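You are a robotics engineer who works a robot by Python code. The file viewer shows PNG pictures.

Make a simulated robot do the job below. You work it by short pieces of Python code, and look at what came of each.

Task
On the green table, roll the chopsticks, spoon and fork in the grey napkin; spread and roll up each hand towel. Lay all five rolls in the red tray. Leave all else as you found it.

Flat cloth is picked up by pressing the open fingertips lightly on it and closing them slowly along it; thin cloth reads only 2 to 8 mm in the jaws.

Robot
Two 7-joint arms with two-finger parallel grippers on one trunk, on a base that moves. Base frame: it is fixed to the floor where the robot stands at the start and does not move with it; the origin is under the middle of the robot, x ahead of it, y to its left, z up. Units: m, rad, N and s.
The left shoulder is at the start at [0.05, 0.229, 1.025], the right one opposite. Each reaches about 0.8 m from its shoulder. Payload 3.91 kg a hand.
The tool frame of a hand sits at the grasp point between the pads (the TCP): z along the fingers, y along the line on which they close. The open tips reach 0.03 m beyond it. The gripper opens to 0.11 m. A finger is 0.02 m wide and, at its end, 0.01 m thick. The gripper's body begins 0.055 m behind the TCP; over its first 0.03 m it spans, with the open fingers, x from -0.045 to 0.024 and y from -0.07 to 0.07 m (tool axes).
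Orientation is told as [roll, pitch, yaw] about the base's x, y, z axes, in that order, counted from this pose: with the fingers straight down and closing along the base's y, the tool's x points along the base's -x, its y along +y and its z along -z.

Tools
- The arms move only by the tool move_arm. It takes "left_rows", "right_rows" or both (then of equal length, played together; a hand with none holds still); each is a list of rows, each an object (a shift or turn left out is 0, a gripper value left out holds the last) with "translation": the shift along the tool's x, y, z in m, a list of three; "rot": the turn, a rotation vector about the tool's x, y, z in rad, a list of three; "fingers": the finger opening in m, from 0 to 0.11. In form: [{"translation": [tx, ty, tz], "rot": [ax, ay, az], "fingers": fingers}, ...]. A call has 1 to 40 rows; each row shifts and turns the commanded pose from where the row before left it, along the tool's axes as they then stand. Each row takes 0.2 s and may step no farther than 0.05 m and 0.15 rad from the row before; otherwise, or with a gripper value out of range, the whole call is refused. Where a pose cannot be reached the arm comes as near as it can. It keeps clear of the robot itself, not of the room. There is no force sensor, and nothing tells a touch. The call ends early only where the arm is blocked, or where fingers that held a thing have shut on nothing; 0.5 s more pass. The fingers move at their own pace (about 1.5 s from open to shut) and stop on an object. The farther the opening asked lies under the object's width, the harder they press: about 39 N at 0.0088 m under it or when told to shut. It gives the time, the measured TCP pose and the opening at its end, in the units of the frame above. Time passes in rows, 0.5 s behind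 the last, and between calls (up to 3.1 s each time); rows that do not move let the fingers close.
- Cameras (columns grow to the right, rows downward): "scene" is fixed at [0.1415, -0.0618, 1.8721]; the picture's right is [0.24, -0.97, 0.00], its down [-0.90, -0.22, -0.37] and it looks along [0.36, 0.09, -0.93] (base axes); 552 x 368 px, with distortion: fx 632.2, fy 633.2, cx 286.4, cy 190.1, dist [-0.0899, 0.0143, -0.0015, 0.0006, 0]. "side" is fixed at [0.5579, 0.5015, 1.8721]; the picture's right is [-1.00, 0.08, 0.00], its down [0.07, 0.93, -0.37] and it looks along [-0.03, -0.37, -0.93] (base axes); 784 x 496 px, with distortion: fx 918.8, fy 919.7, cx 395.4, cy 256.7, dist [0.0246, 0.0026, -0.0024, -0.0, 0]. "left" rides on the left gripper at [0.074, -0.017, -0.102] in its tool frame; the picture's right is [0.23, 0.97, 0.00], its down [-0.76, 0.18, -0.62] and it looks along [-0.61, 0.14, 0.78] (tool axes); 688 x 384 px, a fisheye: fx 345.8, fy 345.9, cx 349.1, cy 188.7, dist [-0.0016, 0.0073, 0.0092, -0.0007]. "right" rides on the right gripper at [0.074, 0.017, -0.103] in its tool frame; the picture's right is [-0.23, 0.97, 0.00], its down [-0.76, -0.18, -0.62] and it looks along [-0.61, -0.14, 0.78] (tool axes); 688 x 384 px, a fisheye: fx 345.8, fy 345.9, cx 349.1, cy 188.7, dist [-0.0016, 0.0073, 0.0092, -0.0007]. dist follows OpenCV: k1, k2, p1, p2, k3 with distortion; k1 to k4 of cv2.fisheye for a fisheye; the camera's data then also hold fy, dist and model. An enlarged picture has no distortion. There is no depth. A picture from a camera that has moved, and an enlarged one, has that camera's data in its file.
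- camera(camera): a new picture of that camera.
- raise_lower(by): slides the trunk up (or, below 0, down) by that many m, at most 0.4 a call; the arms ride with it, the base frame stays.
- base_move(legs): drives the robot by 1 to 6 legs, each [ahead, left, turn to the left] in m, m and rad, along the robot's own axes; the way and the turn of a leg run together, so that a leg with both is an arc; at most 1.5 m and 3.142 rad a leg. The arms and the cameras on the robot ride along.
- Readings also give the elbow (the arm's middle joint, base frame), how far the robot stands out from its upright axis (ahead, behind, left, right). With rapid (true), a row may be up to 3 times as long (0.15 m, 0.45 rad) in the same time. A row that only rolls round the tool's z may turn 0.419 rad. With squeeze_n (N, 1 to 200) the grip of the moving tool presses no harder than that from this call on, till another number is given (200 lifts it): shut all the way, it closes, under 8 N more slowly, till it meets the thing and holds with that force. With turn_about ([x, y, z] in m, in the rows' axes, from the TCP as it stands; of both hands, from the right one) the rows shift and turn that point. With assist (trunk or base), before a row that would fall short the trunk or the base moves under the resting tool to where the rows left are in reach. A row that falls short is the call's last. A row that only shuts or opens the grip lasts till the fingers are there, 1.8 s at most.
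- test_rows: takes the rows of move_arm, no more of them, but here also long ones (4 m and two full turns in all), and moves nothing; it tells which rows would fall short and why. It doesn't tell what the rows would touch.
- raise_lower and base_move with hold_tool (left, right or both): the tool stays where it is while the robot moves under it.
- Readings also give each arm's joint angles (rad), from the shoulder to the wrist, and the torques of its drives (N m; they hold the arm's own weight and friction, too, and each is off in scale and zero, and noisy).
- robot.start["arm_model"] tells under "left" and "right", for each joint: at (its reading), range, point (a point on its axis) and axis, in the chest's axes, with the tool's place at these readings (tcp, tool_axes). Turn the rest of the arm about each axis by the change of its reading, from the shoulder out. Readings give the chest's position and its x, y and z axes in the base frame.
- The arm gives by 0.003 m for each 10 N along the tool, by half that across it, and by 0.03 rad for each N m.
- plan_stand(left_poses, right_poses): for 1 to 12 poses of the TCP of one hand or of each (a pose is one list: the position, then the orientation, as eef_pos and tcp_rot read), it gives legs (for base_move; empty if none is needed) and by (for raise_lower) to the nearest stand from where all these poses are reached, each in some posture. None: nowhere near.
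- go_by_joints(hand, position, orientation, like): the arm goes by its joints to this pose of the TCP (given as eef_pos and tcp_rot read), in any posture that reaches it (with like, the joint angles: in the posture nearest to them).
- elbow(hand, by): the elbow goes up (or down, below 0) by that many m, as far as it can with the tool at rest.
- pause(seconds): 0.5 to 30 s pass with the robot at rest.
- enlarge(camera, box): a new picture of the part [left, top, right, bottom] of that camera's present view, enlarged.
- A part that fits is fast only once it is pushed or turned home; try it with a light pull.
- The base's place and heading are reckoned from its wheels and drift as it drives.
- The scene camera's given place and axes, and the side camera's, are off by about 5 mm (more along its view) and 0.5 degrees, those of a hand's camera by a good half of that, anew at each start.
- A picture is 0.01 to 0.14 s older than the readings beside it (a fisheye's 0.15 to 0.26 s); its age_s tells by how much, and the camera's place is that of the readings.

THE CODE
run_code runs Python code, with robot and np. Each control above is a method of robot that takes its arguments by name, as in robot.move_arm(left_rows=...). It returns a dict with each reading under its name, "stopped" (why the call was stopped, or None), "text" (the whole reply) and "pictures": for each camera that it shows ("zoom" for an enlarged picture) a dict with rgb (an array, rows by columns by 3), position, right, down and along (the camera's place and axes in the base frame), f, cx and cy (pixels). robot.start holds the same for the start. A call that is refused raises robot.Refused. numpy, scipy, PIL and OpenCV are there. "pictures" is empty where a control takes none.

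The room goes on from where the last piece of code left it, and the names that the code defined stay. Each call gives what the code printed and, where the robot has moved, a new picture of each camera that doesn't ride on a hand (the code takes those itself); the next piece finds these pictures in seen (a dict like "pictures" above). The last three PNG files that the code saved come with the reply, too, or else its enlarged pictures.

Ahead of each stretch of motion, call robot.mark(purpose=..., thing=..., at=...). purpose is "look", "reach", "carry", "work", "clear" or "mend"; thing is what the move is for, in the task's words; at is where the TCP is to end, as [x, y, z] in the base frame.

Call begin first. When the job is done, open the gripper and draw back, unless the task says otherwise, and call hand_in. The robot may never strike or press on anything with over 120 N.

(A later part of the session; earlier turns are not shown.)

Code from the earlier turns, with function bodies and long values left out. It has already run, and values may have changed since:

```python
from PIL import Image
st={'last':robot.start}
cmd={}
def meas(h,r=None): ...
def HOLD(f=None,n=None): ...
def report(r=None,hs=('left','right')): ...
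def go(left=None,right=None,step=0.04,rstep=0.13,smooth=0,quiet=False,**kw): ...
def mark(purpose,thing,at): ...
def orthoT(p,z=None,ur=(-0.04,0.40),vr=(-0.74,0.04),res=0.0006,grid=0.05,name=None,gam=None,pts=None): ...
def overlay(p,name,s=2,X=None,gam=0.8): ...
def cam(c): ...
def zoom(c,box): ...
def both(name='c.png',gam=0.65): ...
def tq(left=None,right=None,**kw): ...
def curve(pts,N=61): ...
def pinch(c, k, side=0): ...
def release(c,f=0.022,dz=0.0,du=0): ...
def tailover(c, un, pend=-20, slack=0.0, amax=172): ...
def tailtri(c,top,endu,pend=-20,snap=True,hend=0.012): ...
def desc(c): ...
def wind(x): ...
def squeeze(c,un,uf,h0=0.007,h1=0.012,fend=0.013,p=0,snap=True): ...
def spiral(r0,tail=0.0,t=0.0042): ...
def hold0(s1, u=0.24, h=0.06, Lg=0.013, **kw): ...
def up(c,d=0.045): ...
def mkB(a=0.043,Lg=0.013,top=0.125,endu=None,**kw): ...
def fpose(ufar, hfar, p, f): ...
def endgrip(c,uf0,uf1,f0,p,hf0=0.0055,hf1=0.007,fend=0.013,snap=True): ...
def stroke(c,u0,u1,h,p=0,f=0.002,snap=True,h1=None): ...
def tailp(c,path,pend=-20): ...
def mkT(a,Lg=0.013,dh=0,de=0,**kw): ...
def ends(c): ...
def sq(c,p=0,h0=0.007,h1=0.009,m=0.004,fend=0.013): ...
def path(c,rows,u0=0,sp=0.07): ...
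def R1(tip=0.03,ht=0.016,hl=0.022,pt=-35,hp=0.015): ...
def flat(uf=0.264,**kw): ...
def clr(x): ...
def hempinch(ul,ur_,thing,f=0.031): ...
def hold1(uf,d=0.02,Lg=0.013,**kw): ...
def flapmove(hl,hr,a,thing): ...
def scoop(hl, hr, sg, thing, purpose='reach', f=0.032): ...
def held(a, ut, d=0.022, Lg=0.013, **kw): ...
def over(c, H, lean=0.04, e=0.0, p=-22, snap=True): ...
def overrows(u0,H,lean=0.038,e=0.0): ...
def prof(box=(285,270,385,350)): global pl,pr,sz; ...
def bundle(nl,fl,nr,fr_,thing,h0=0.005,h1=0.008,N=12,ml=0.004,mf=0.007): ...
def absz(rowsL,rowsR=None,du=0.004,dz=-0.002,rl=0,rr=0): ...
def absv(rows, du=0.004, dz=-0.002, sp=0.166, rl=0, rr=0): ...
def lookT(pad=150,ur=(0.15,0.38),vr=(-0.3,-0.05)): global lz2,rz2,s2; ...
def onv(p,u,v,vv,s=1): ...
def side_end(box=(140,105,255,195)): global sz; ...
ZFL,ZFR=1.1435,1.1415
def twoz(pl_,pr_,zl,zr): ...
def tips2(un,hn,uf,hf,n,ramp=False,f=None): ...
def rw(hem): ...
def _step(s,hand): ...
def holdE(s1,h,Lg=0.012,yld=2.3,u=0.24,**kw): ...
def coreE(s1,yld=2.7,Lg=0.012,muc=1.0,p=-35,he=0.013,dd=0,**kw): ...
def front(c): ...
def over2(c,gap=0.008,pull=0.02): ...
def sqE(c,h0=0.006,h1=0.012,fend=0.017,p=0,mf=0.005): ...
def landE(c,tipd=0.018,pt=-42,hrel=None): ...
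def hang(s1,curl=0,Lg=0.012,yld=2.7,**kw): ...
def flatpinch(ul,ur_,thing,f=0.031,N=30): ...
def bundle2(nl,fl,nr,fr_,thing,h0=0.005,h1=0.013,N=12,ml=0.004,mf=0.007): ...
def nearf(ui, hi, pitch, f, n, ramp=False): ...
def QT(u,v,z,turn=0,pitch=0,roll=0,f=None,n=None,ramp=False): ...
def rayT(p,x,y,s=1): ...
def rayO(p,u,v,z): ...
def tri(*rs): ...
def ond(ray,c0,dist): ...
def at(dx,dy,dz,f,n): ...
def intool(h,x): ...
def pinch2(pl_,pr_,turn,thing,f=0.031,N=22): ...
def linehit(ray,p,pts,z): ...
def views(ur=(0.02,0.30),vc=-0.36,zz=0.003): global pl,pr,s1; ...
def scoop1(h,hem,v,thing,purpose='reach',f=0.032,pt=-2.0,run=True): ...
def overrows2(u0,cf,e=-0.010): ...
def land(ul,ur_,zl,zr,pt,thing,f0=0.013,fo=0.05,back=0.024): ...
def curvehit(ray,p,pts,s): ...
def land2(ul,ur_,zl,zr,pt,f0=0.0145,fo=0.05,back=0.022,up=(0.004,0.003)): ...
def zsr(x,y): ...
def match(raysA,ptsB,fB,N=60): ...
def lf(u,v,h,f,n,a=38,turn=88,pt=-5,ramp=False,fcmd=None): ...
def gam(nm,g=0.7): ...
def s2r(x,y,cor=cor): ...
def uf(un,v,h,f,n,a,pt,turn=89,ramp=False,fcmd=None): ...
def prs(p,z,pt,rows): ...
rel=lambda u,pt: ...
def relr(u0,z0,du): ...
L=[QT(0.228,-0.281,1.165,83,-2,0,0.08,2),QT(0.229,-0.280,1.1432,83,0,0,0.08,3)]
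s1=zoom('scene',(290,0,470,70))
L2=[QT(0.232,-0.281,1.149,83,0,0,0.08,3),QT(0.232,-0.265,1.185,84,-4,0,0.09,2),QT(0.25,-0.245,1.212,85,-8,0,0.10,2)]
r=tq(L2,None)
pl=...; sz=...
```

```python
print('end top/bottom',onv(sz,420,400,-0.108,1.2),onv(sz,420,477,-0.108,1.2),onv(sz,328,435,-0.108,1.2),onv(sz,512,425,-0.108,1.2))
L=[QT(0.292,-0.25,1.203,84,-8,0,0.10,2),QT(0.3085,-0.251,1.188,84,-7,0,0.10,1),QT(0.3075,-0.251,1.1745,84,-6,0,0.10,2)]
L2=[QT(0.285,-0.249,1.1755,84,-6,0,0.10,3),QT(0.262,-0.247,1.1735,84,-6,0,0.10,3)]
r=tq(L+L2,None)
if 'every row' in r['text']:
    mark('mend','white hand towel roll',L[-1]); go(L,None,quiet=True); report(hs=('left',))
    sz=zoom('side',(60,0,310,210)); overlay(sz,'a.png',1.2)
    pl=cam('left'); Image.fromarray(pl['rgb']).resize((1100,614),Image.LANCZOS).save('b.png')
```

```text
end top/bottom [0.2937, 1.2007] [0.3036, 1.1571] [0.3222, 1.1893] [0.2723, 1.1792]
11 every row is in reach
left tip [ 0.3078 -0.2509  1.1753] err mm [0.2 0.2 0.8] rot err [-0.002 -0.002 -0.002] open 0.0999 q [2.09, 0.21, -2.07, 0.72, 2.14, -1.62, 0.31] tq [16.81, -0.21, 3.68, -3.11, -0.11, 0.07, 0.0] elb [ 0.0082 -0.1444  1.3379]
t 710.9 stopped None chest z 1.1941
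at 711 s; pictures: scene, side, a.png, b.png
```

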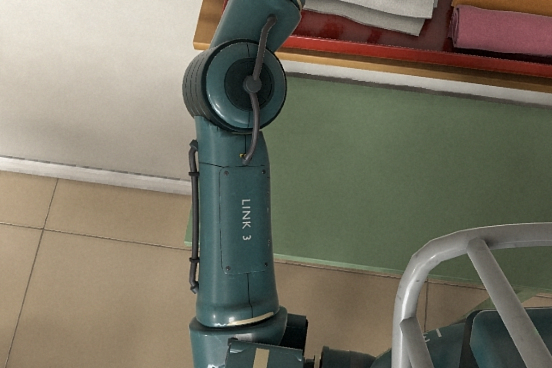

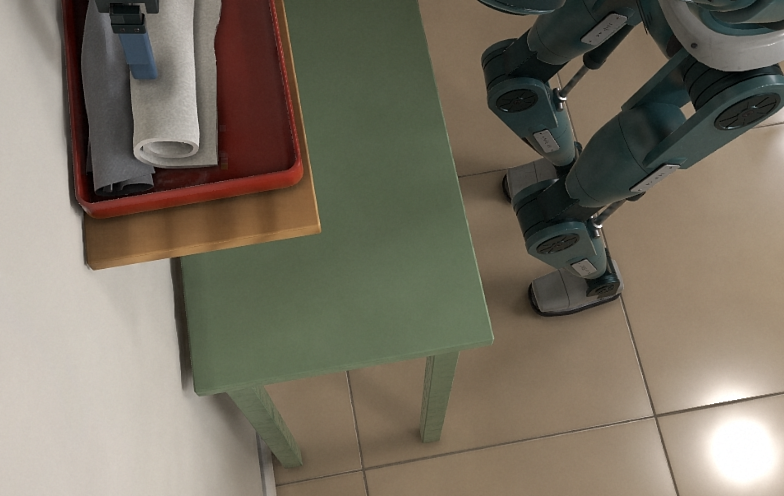

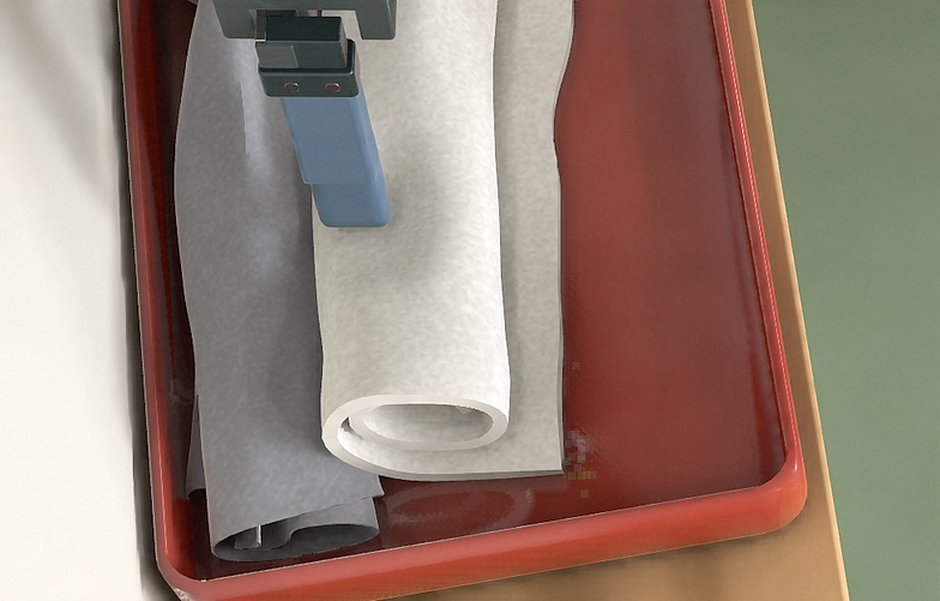

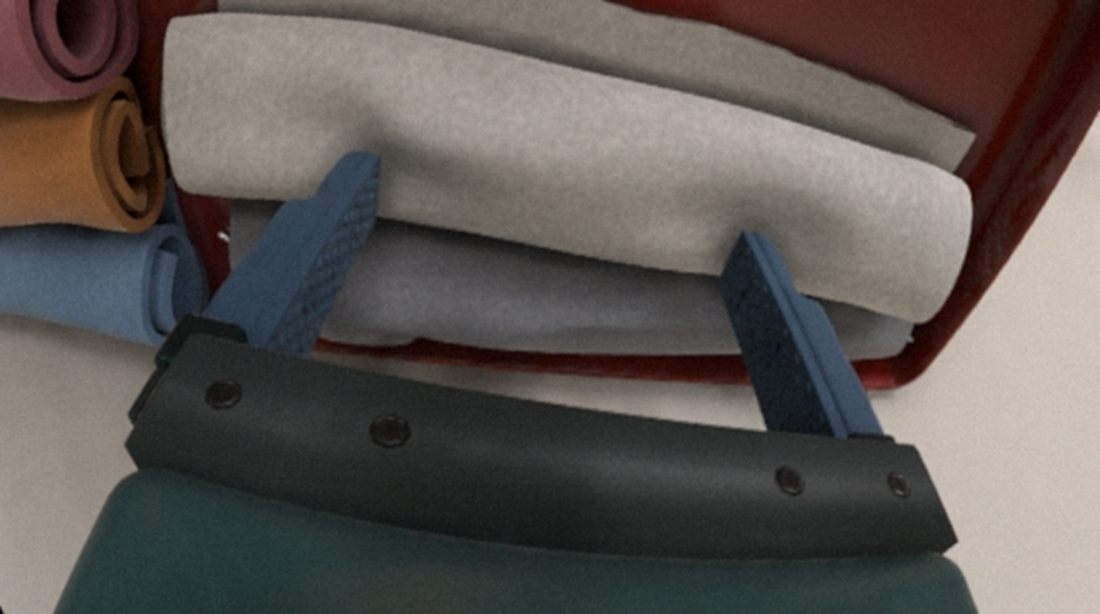

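```python
mark('work','white hand towel roll',L2[-1]); go(L2,None,quiet=True); report(hs=('left',))
sz=zoom('side',(60,0,310,210)); overlay(sz,'a.png',1.2)
pl=cam('left'); Image.fromarray(pl['rgb']).resize((1100,614),Image.LANCZOS).save('b.png')
```

```text
left tip [ 0.262  -0.2467  1.1748] err mm [-0.1  0.2  1.3] rot err [ 0.001 -0.004  0.   ] open 0.0999 q [2.21, 0.37, -2.1, 1.1, 2.15, -1.54, 0.48] tq [14.7, -1.41, 4.65, -3.62, -0.01, -0.06, -0.08] elb [-0.0203 -0.0965  1.363 ]
t 712.7 stopped None chest z 1.1946
at 713 s; pictures: scene, side, a.png, b.png
```

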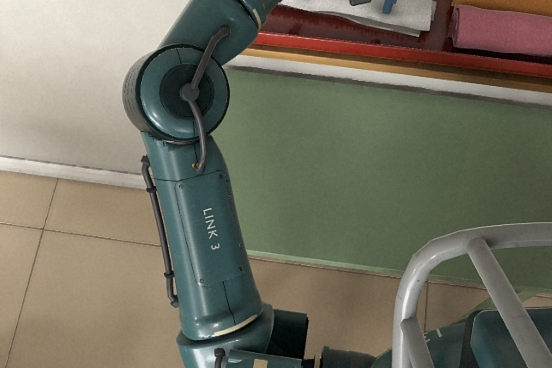

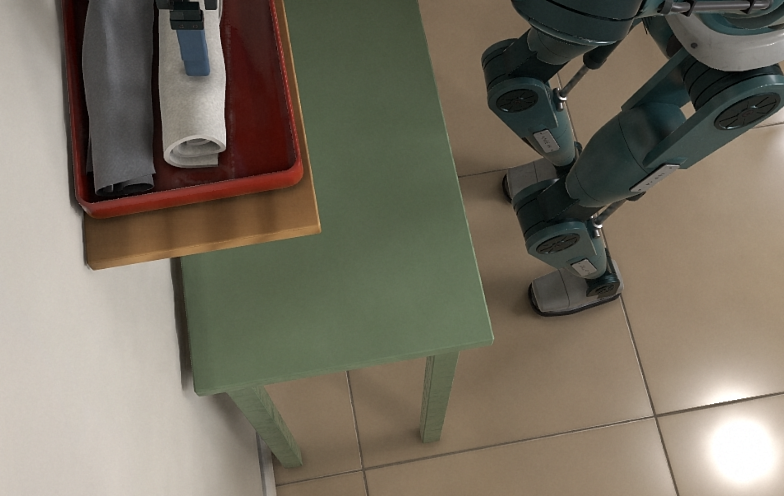

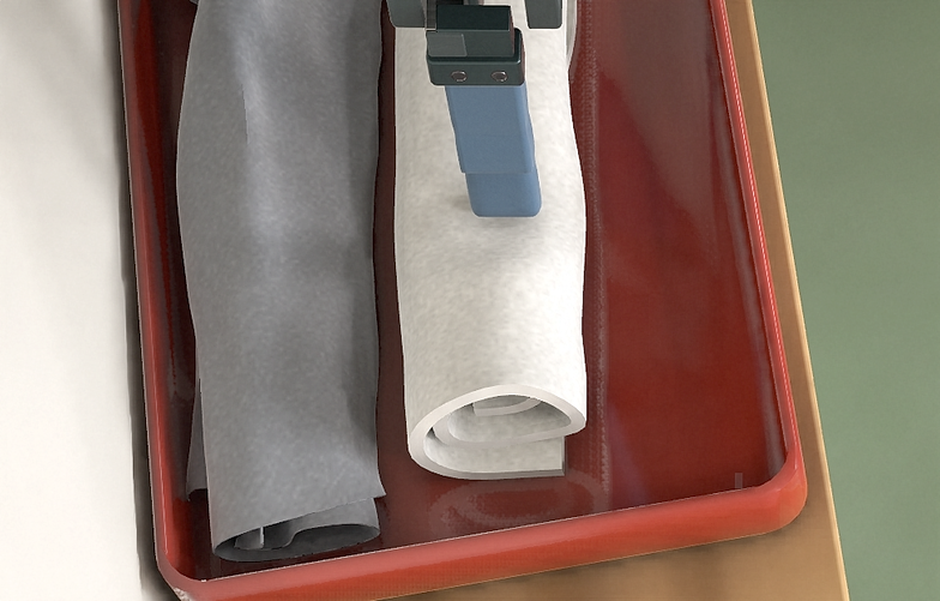

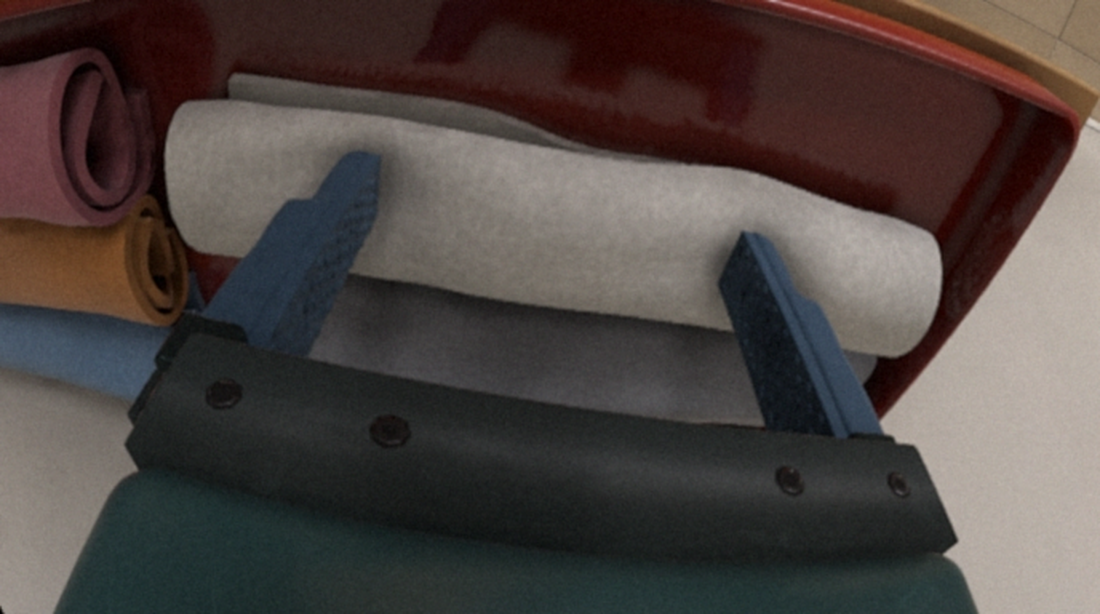

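```python
L3=[QT(0.251,-0.246,1.171,84,-6,0,0.10,2),HOLD(None,2),QT(0.250,-0.246,1.186,84,-6,0,0.10,3),QT(0.243,-0.246,1.215,84,-8,0,0.10,2)]
r=tq(L3,None)
if 'every row' in r['text']:
    mark('work','white hand towel roll',L3[0]); go(L3[:2],None,quiet=True)
    mark('clear','white hand towel roll',L3[-1]); go(L3[2:],None,quiet=True); report(hs=('left',))
    sz=zoom('side',(60,0,310,210)); overlay(sz,'a.png',1.2)
    pl=cam('left'); Image.fromarray(pl['rgb']).resize((1100,614),Image.LANCZOS).save('b.png')
    a=orthoT(pl,ZFL+0.006,(0.18,0.38),(-0.42,-0.08),0.0003,0.02,name='c.png',gam=0.9)
```

```text
9 every row is in reach
left tip [ 0.2428 -0.2455  1.2157] err mm [-0.2  0.4  0.7] rot err [ 0.004  0.001 -0.002] open 0.0999 q [2.3, 0.4, -2.08, 1.15, 2.16, -1.59, 0.5] tq [15.3, -1.35, 4.58, -3.4, -0.04, 0.13, 0.03] elb [-0.0383 -0.0888  1.3829]
t 715.0 stopped None chest z 1.195
at 715 s; pictures: scene, side, a.png, b.png, c.png
```

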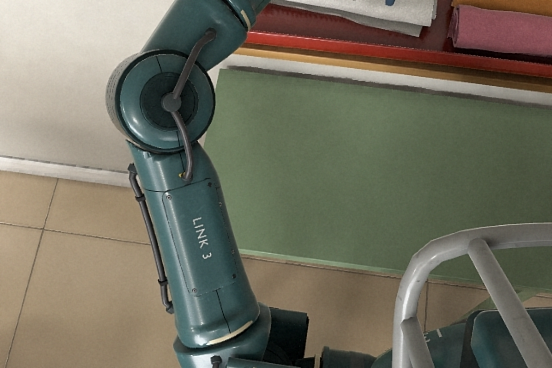

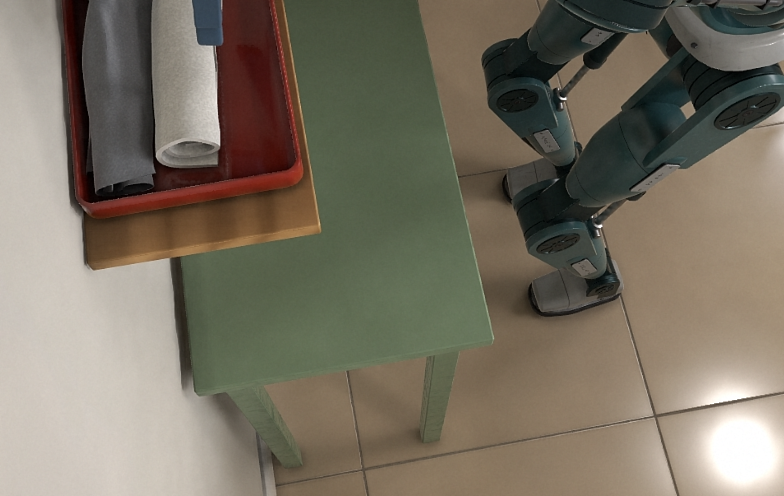

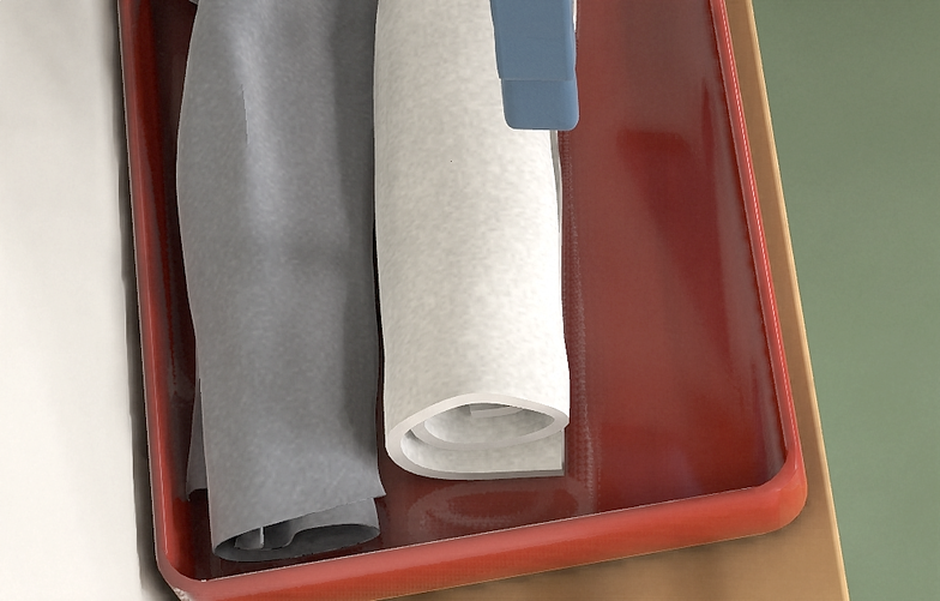

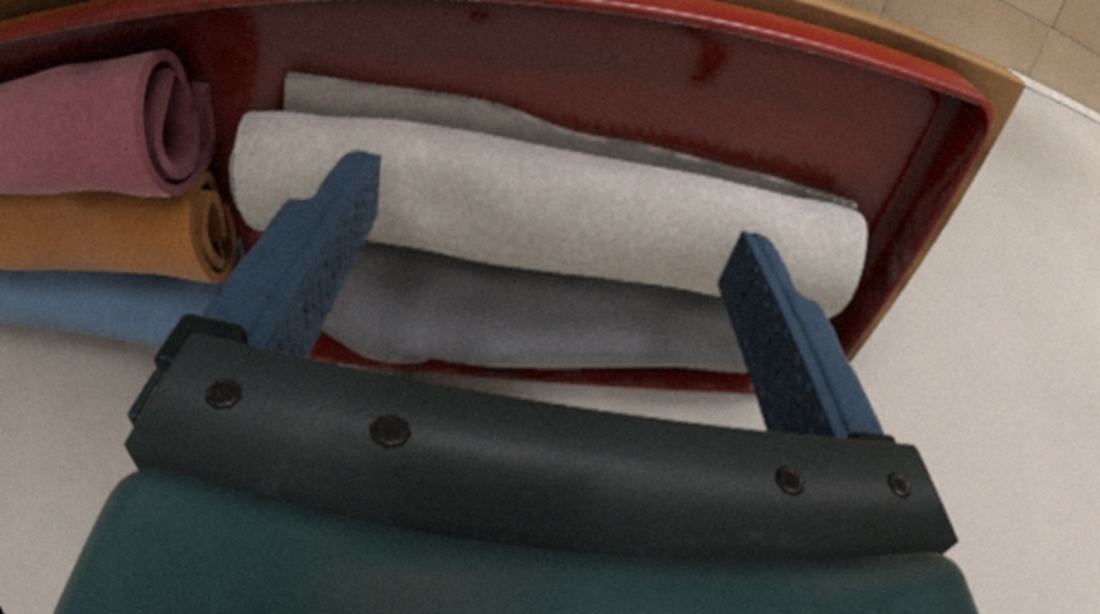

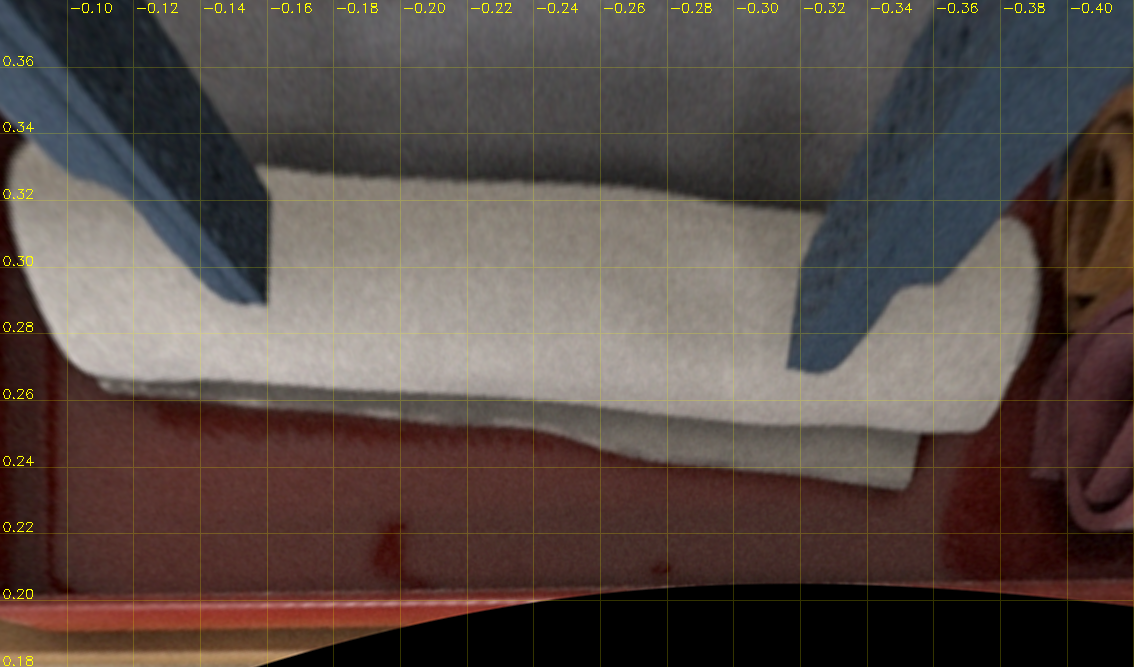

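```python
zl=zoom('left',(0,20,200,230)); overlay(zl,'c.png',1.2); gam('c.png',0.85)
L=[QT(0.175,-0.24,1.238,84,-13,0,0.10,2),QT(0.085,-0.235,1.245,84,-18,0,0.10,3)]
r=tq(L,None)
if 'every row' in r['text']:
    mark('clear','white hand towel roll',L[-1]); go(L,None,quiet=True); report()
    st['last']=robot.pause(seconds=4.0)
    sz=zoom('side',(50,0,320,230)); overlay(sz,'a.png',1.2)
    pl,pr=both('b.png',0.8)
    im=Image.open('c.png'); im.load(); im.save('c.png')
```

```text
5 every row is in reach
left tip [ 0.0853 -0.2344  1.2459] err mm [0.3 0.6 0.9] rot err [-0.001  0.     0.001] open 0.0999 q [2.65, 0.78, -1.98, 1.92, 2.11, -1.55, 0.91] tq [7.96, -3.88, 4.52, -4.33, -0.19, 0.02, -0.06] elb [-0.1459  0.0108  1.3971]
right tip [ 0.09   -0.6188  1.2467] err mm [-0.1  1.4  1.7] rot err [-0.007 -0.003  0.002] open 0.06 q [2.35, 0.86, -1.6, 1.94, -1.21, 1.75, -0.46] tq [8.45, -1.57, 4.55, -2.52, -0.44, -0.17, -0.21] elb [-0.1041 -0.873   1.347 ]
t 716.4 stopped None chest z 1.1954
at 720 s; pictures: scene, side, a.png, b.png, c.png
```

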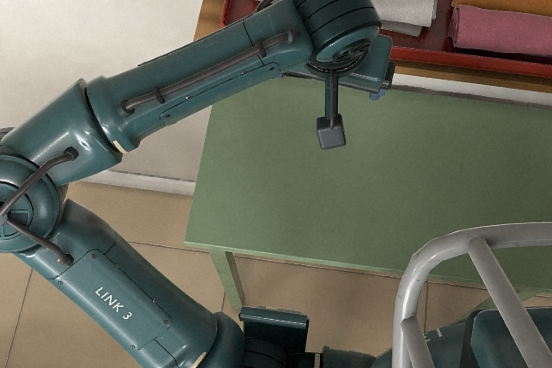

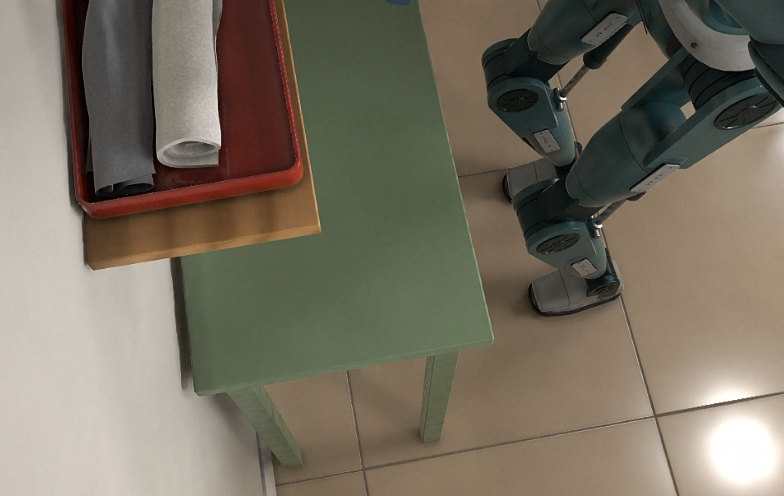

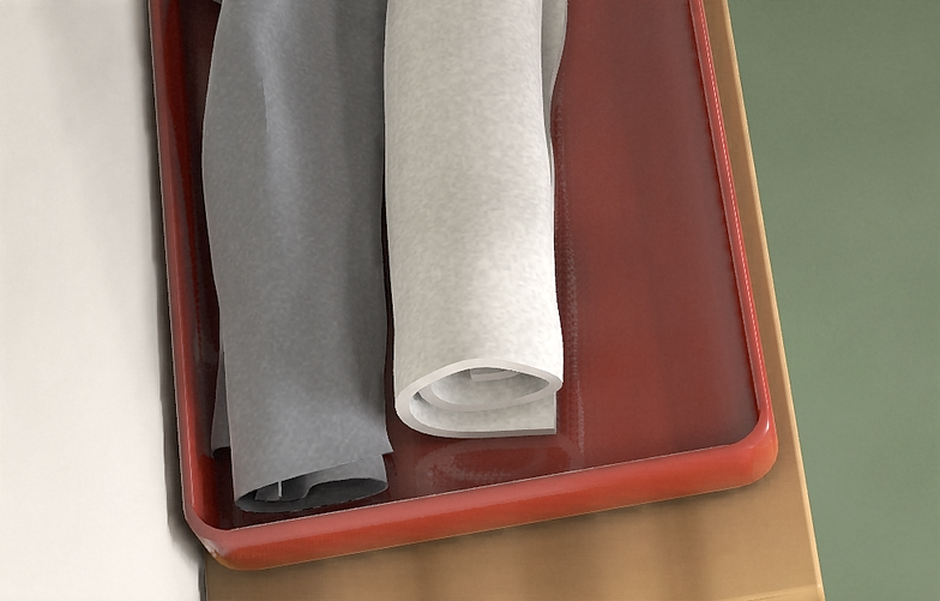

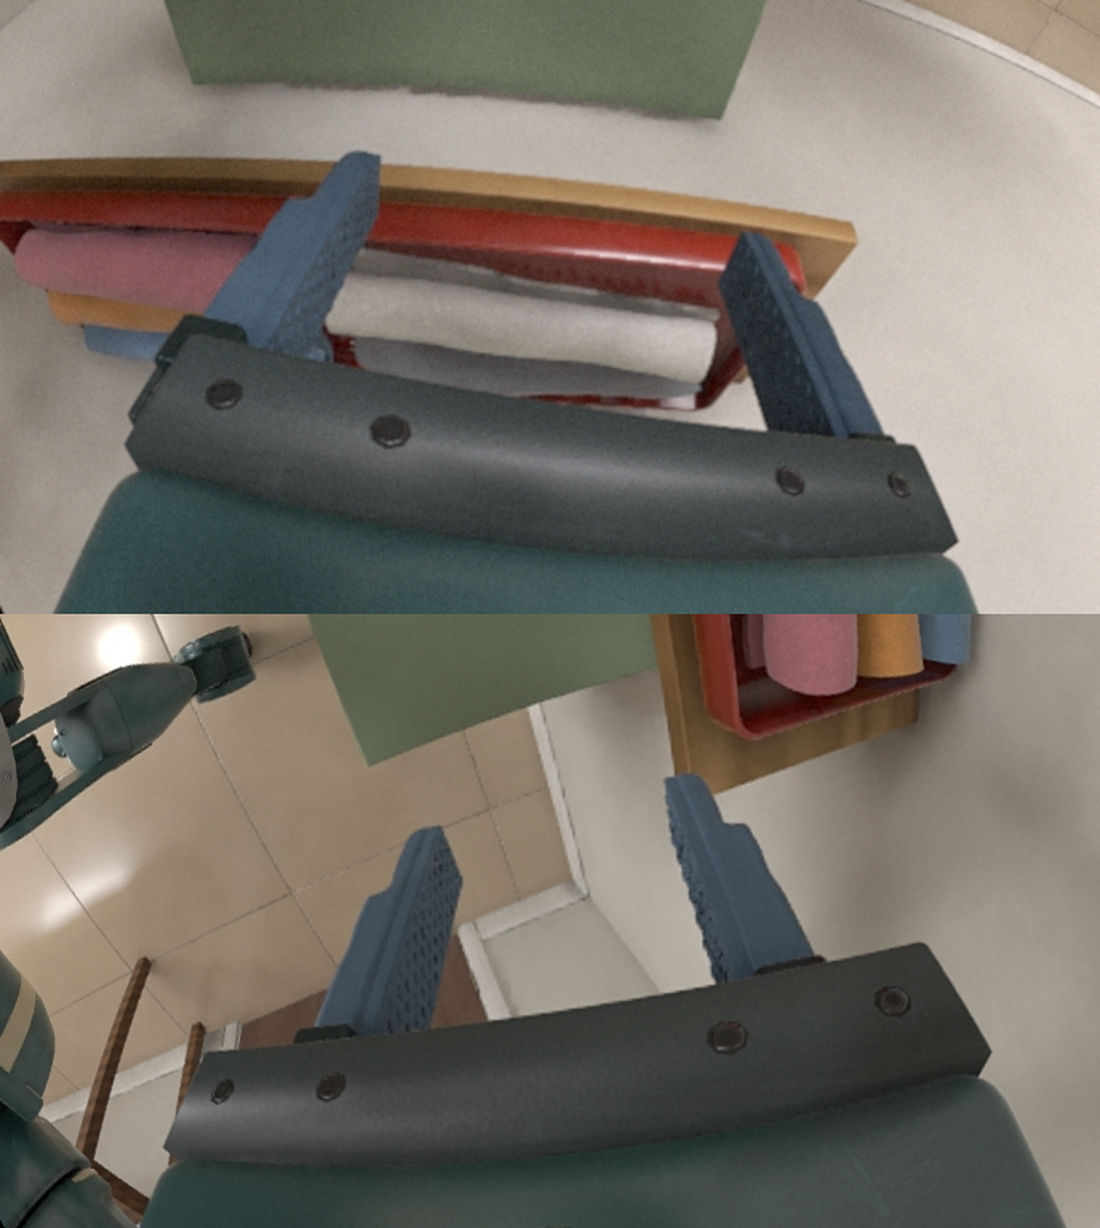

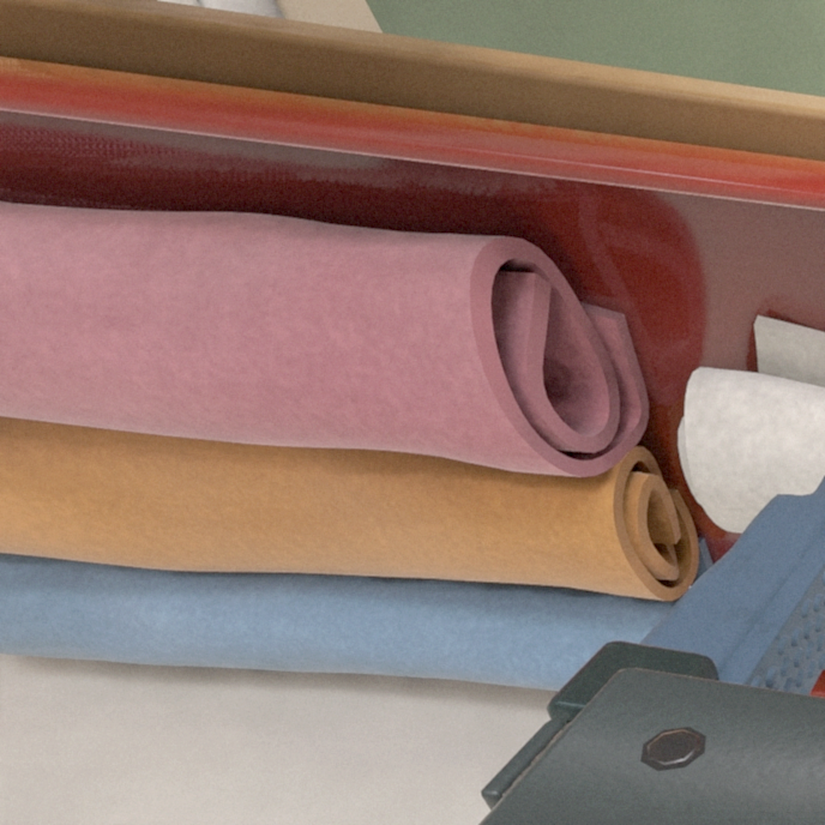

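Request:
hand_in()

```text
Handed in.
```

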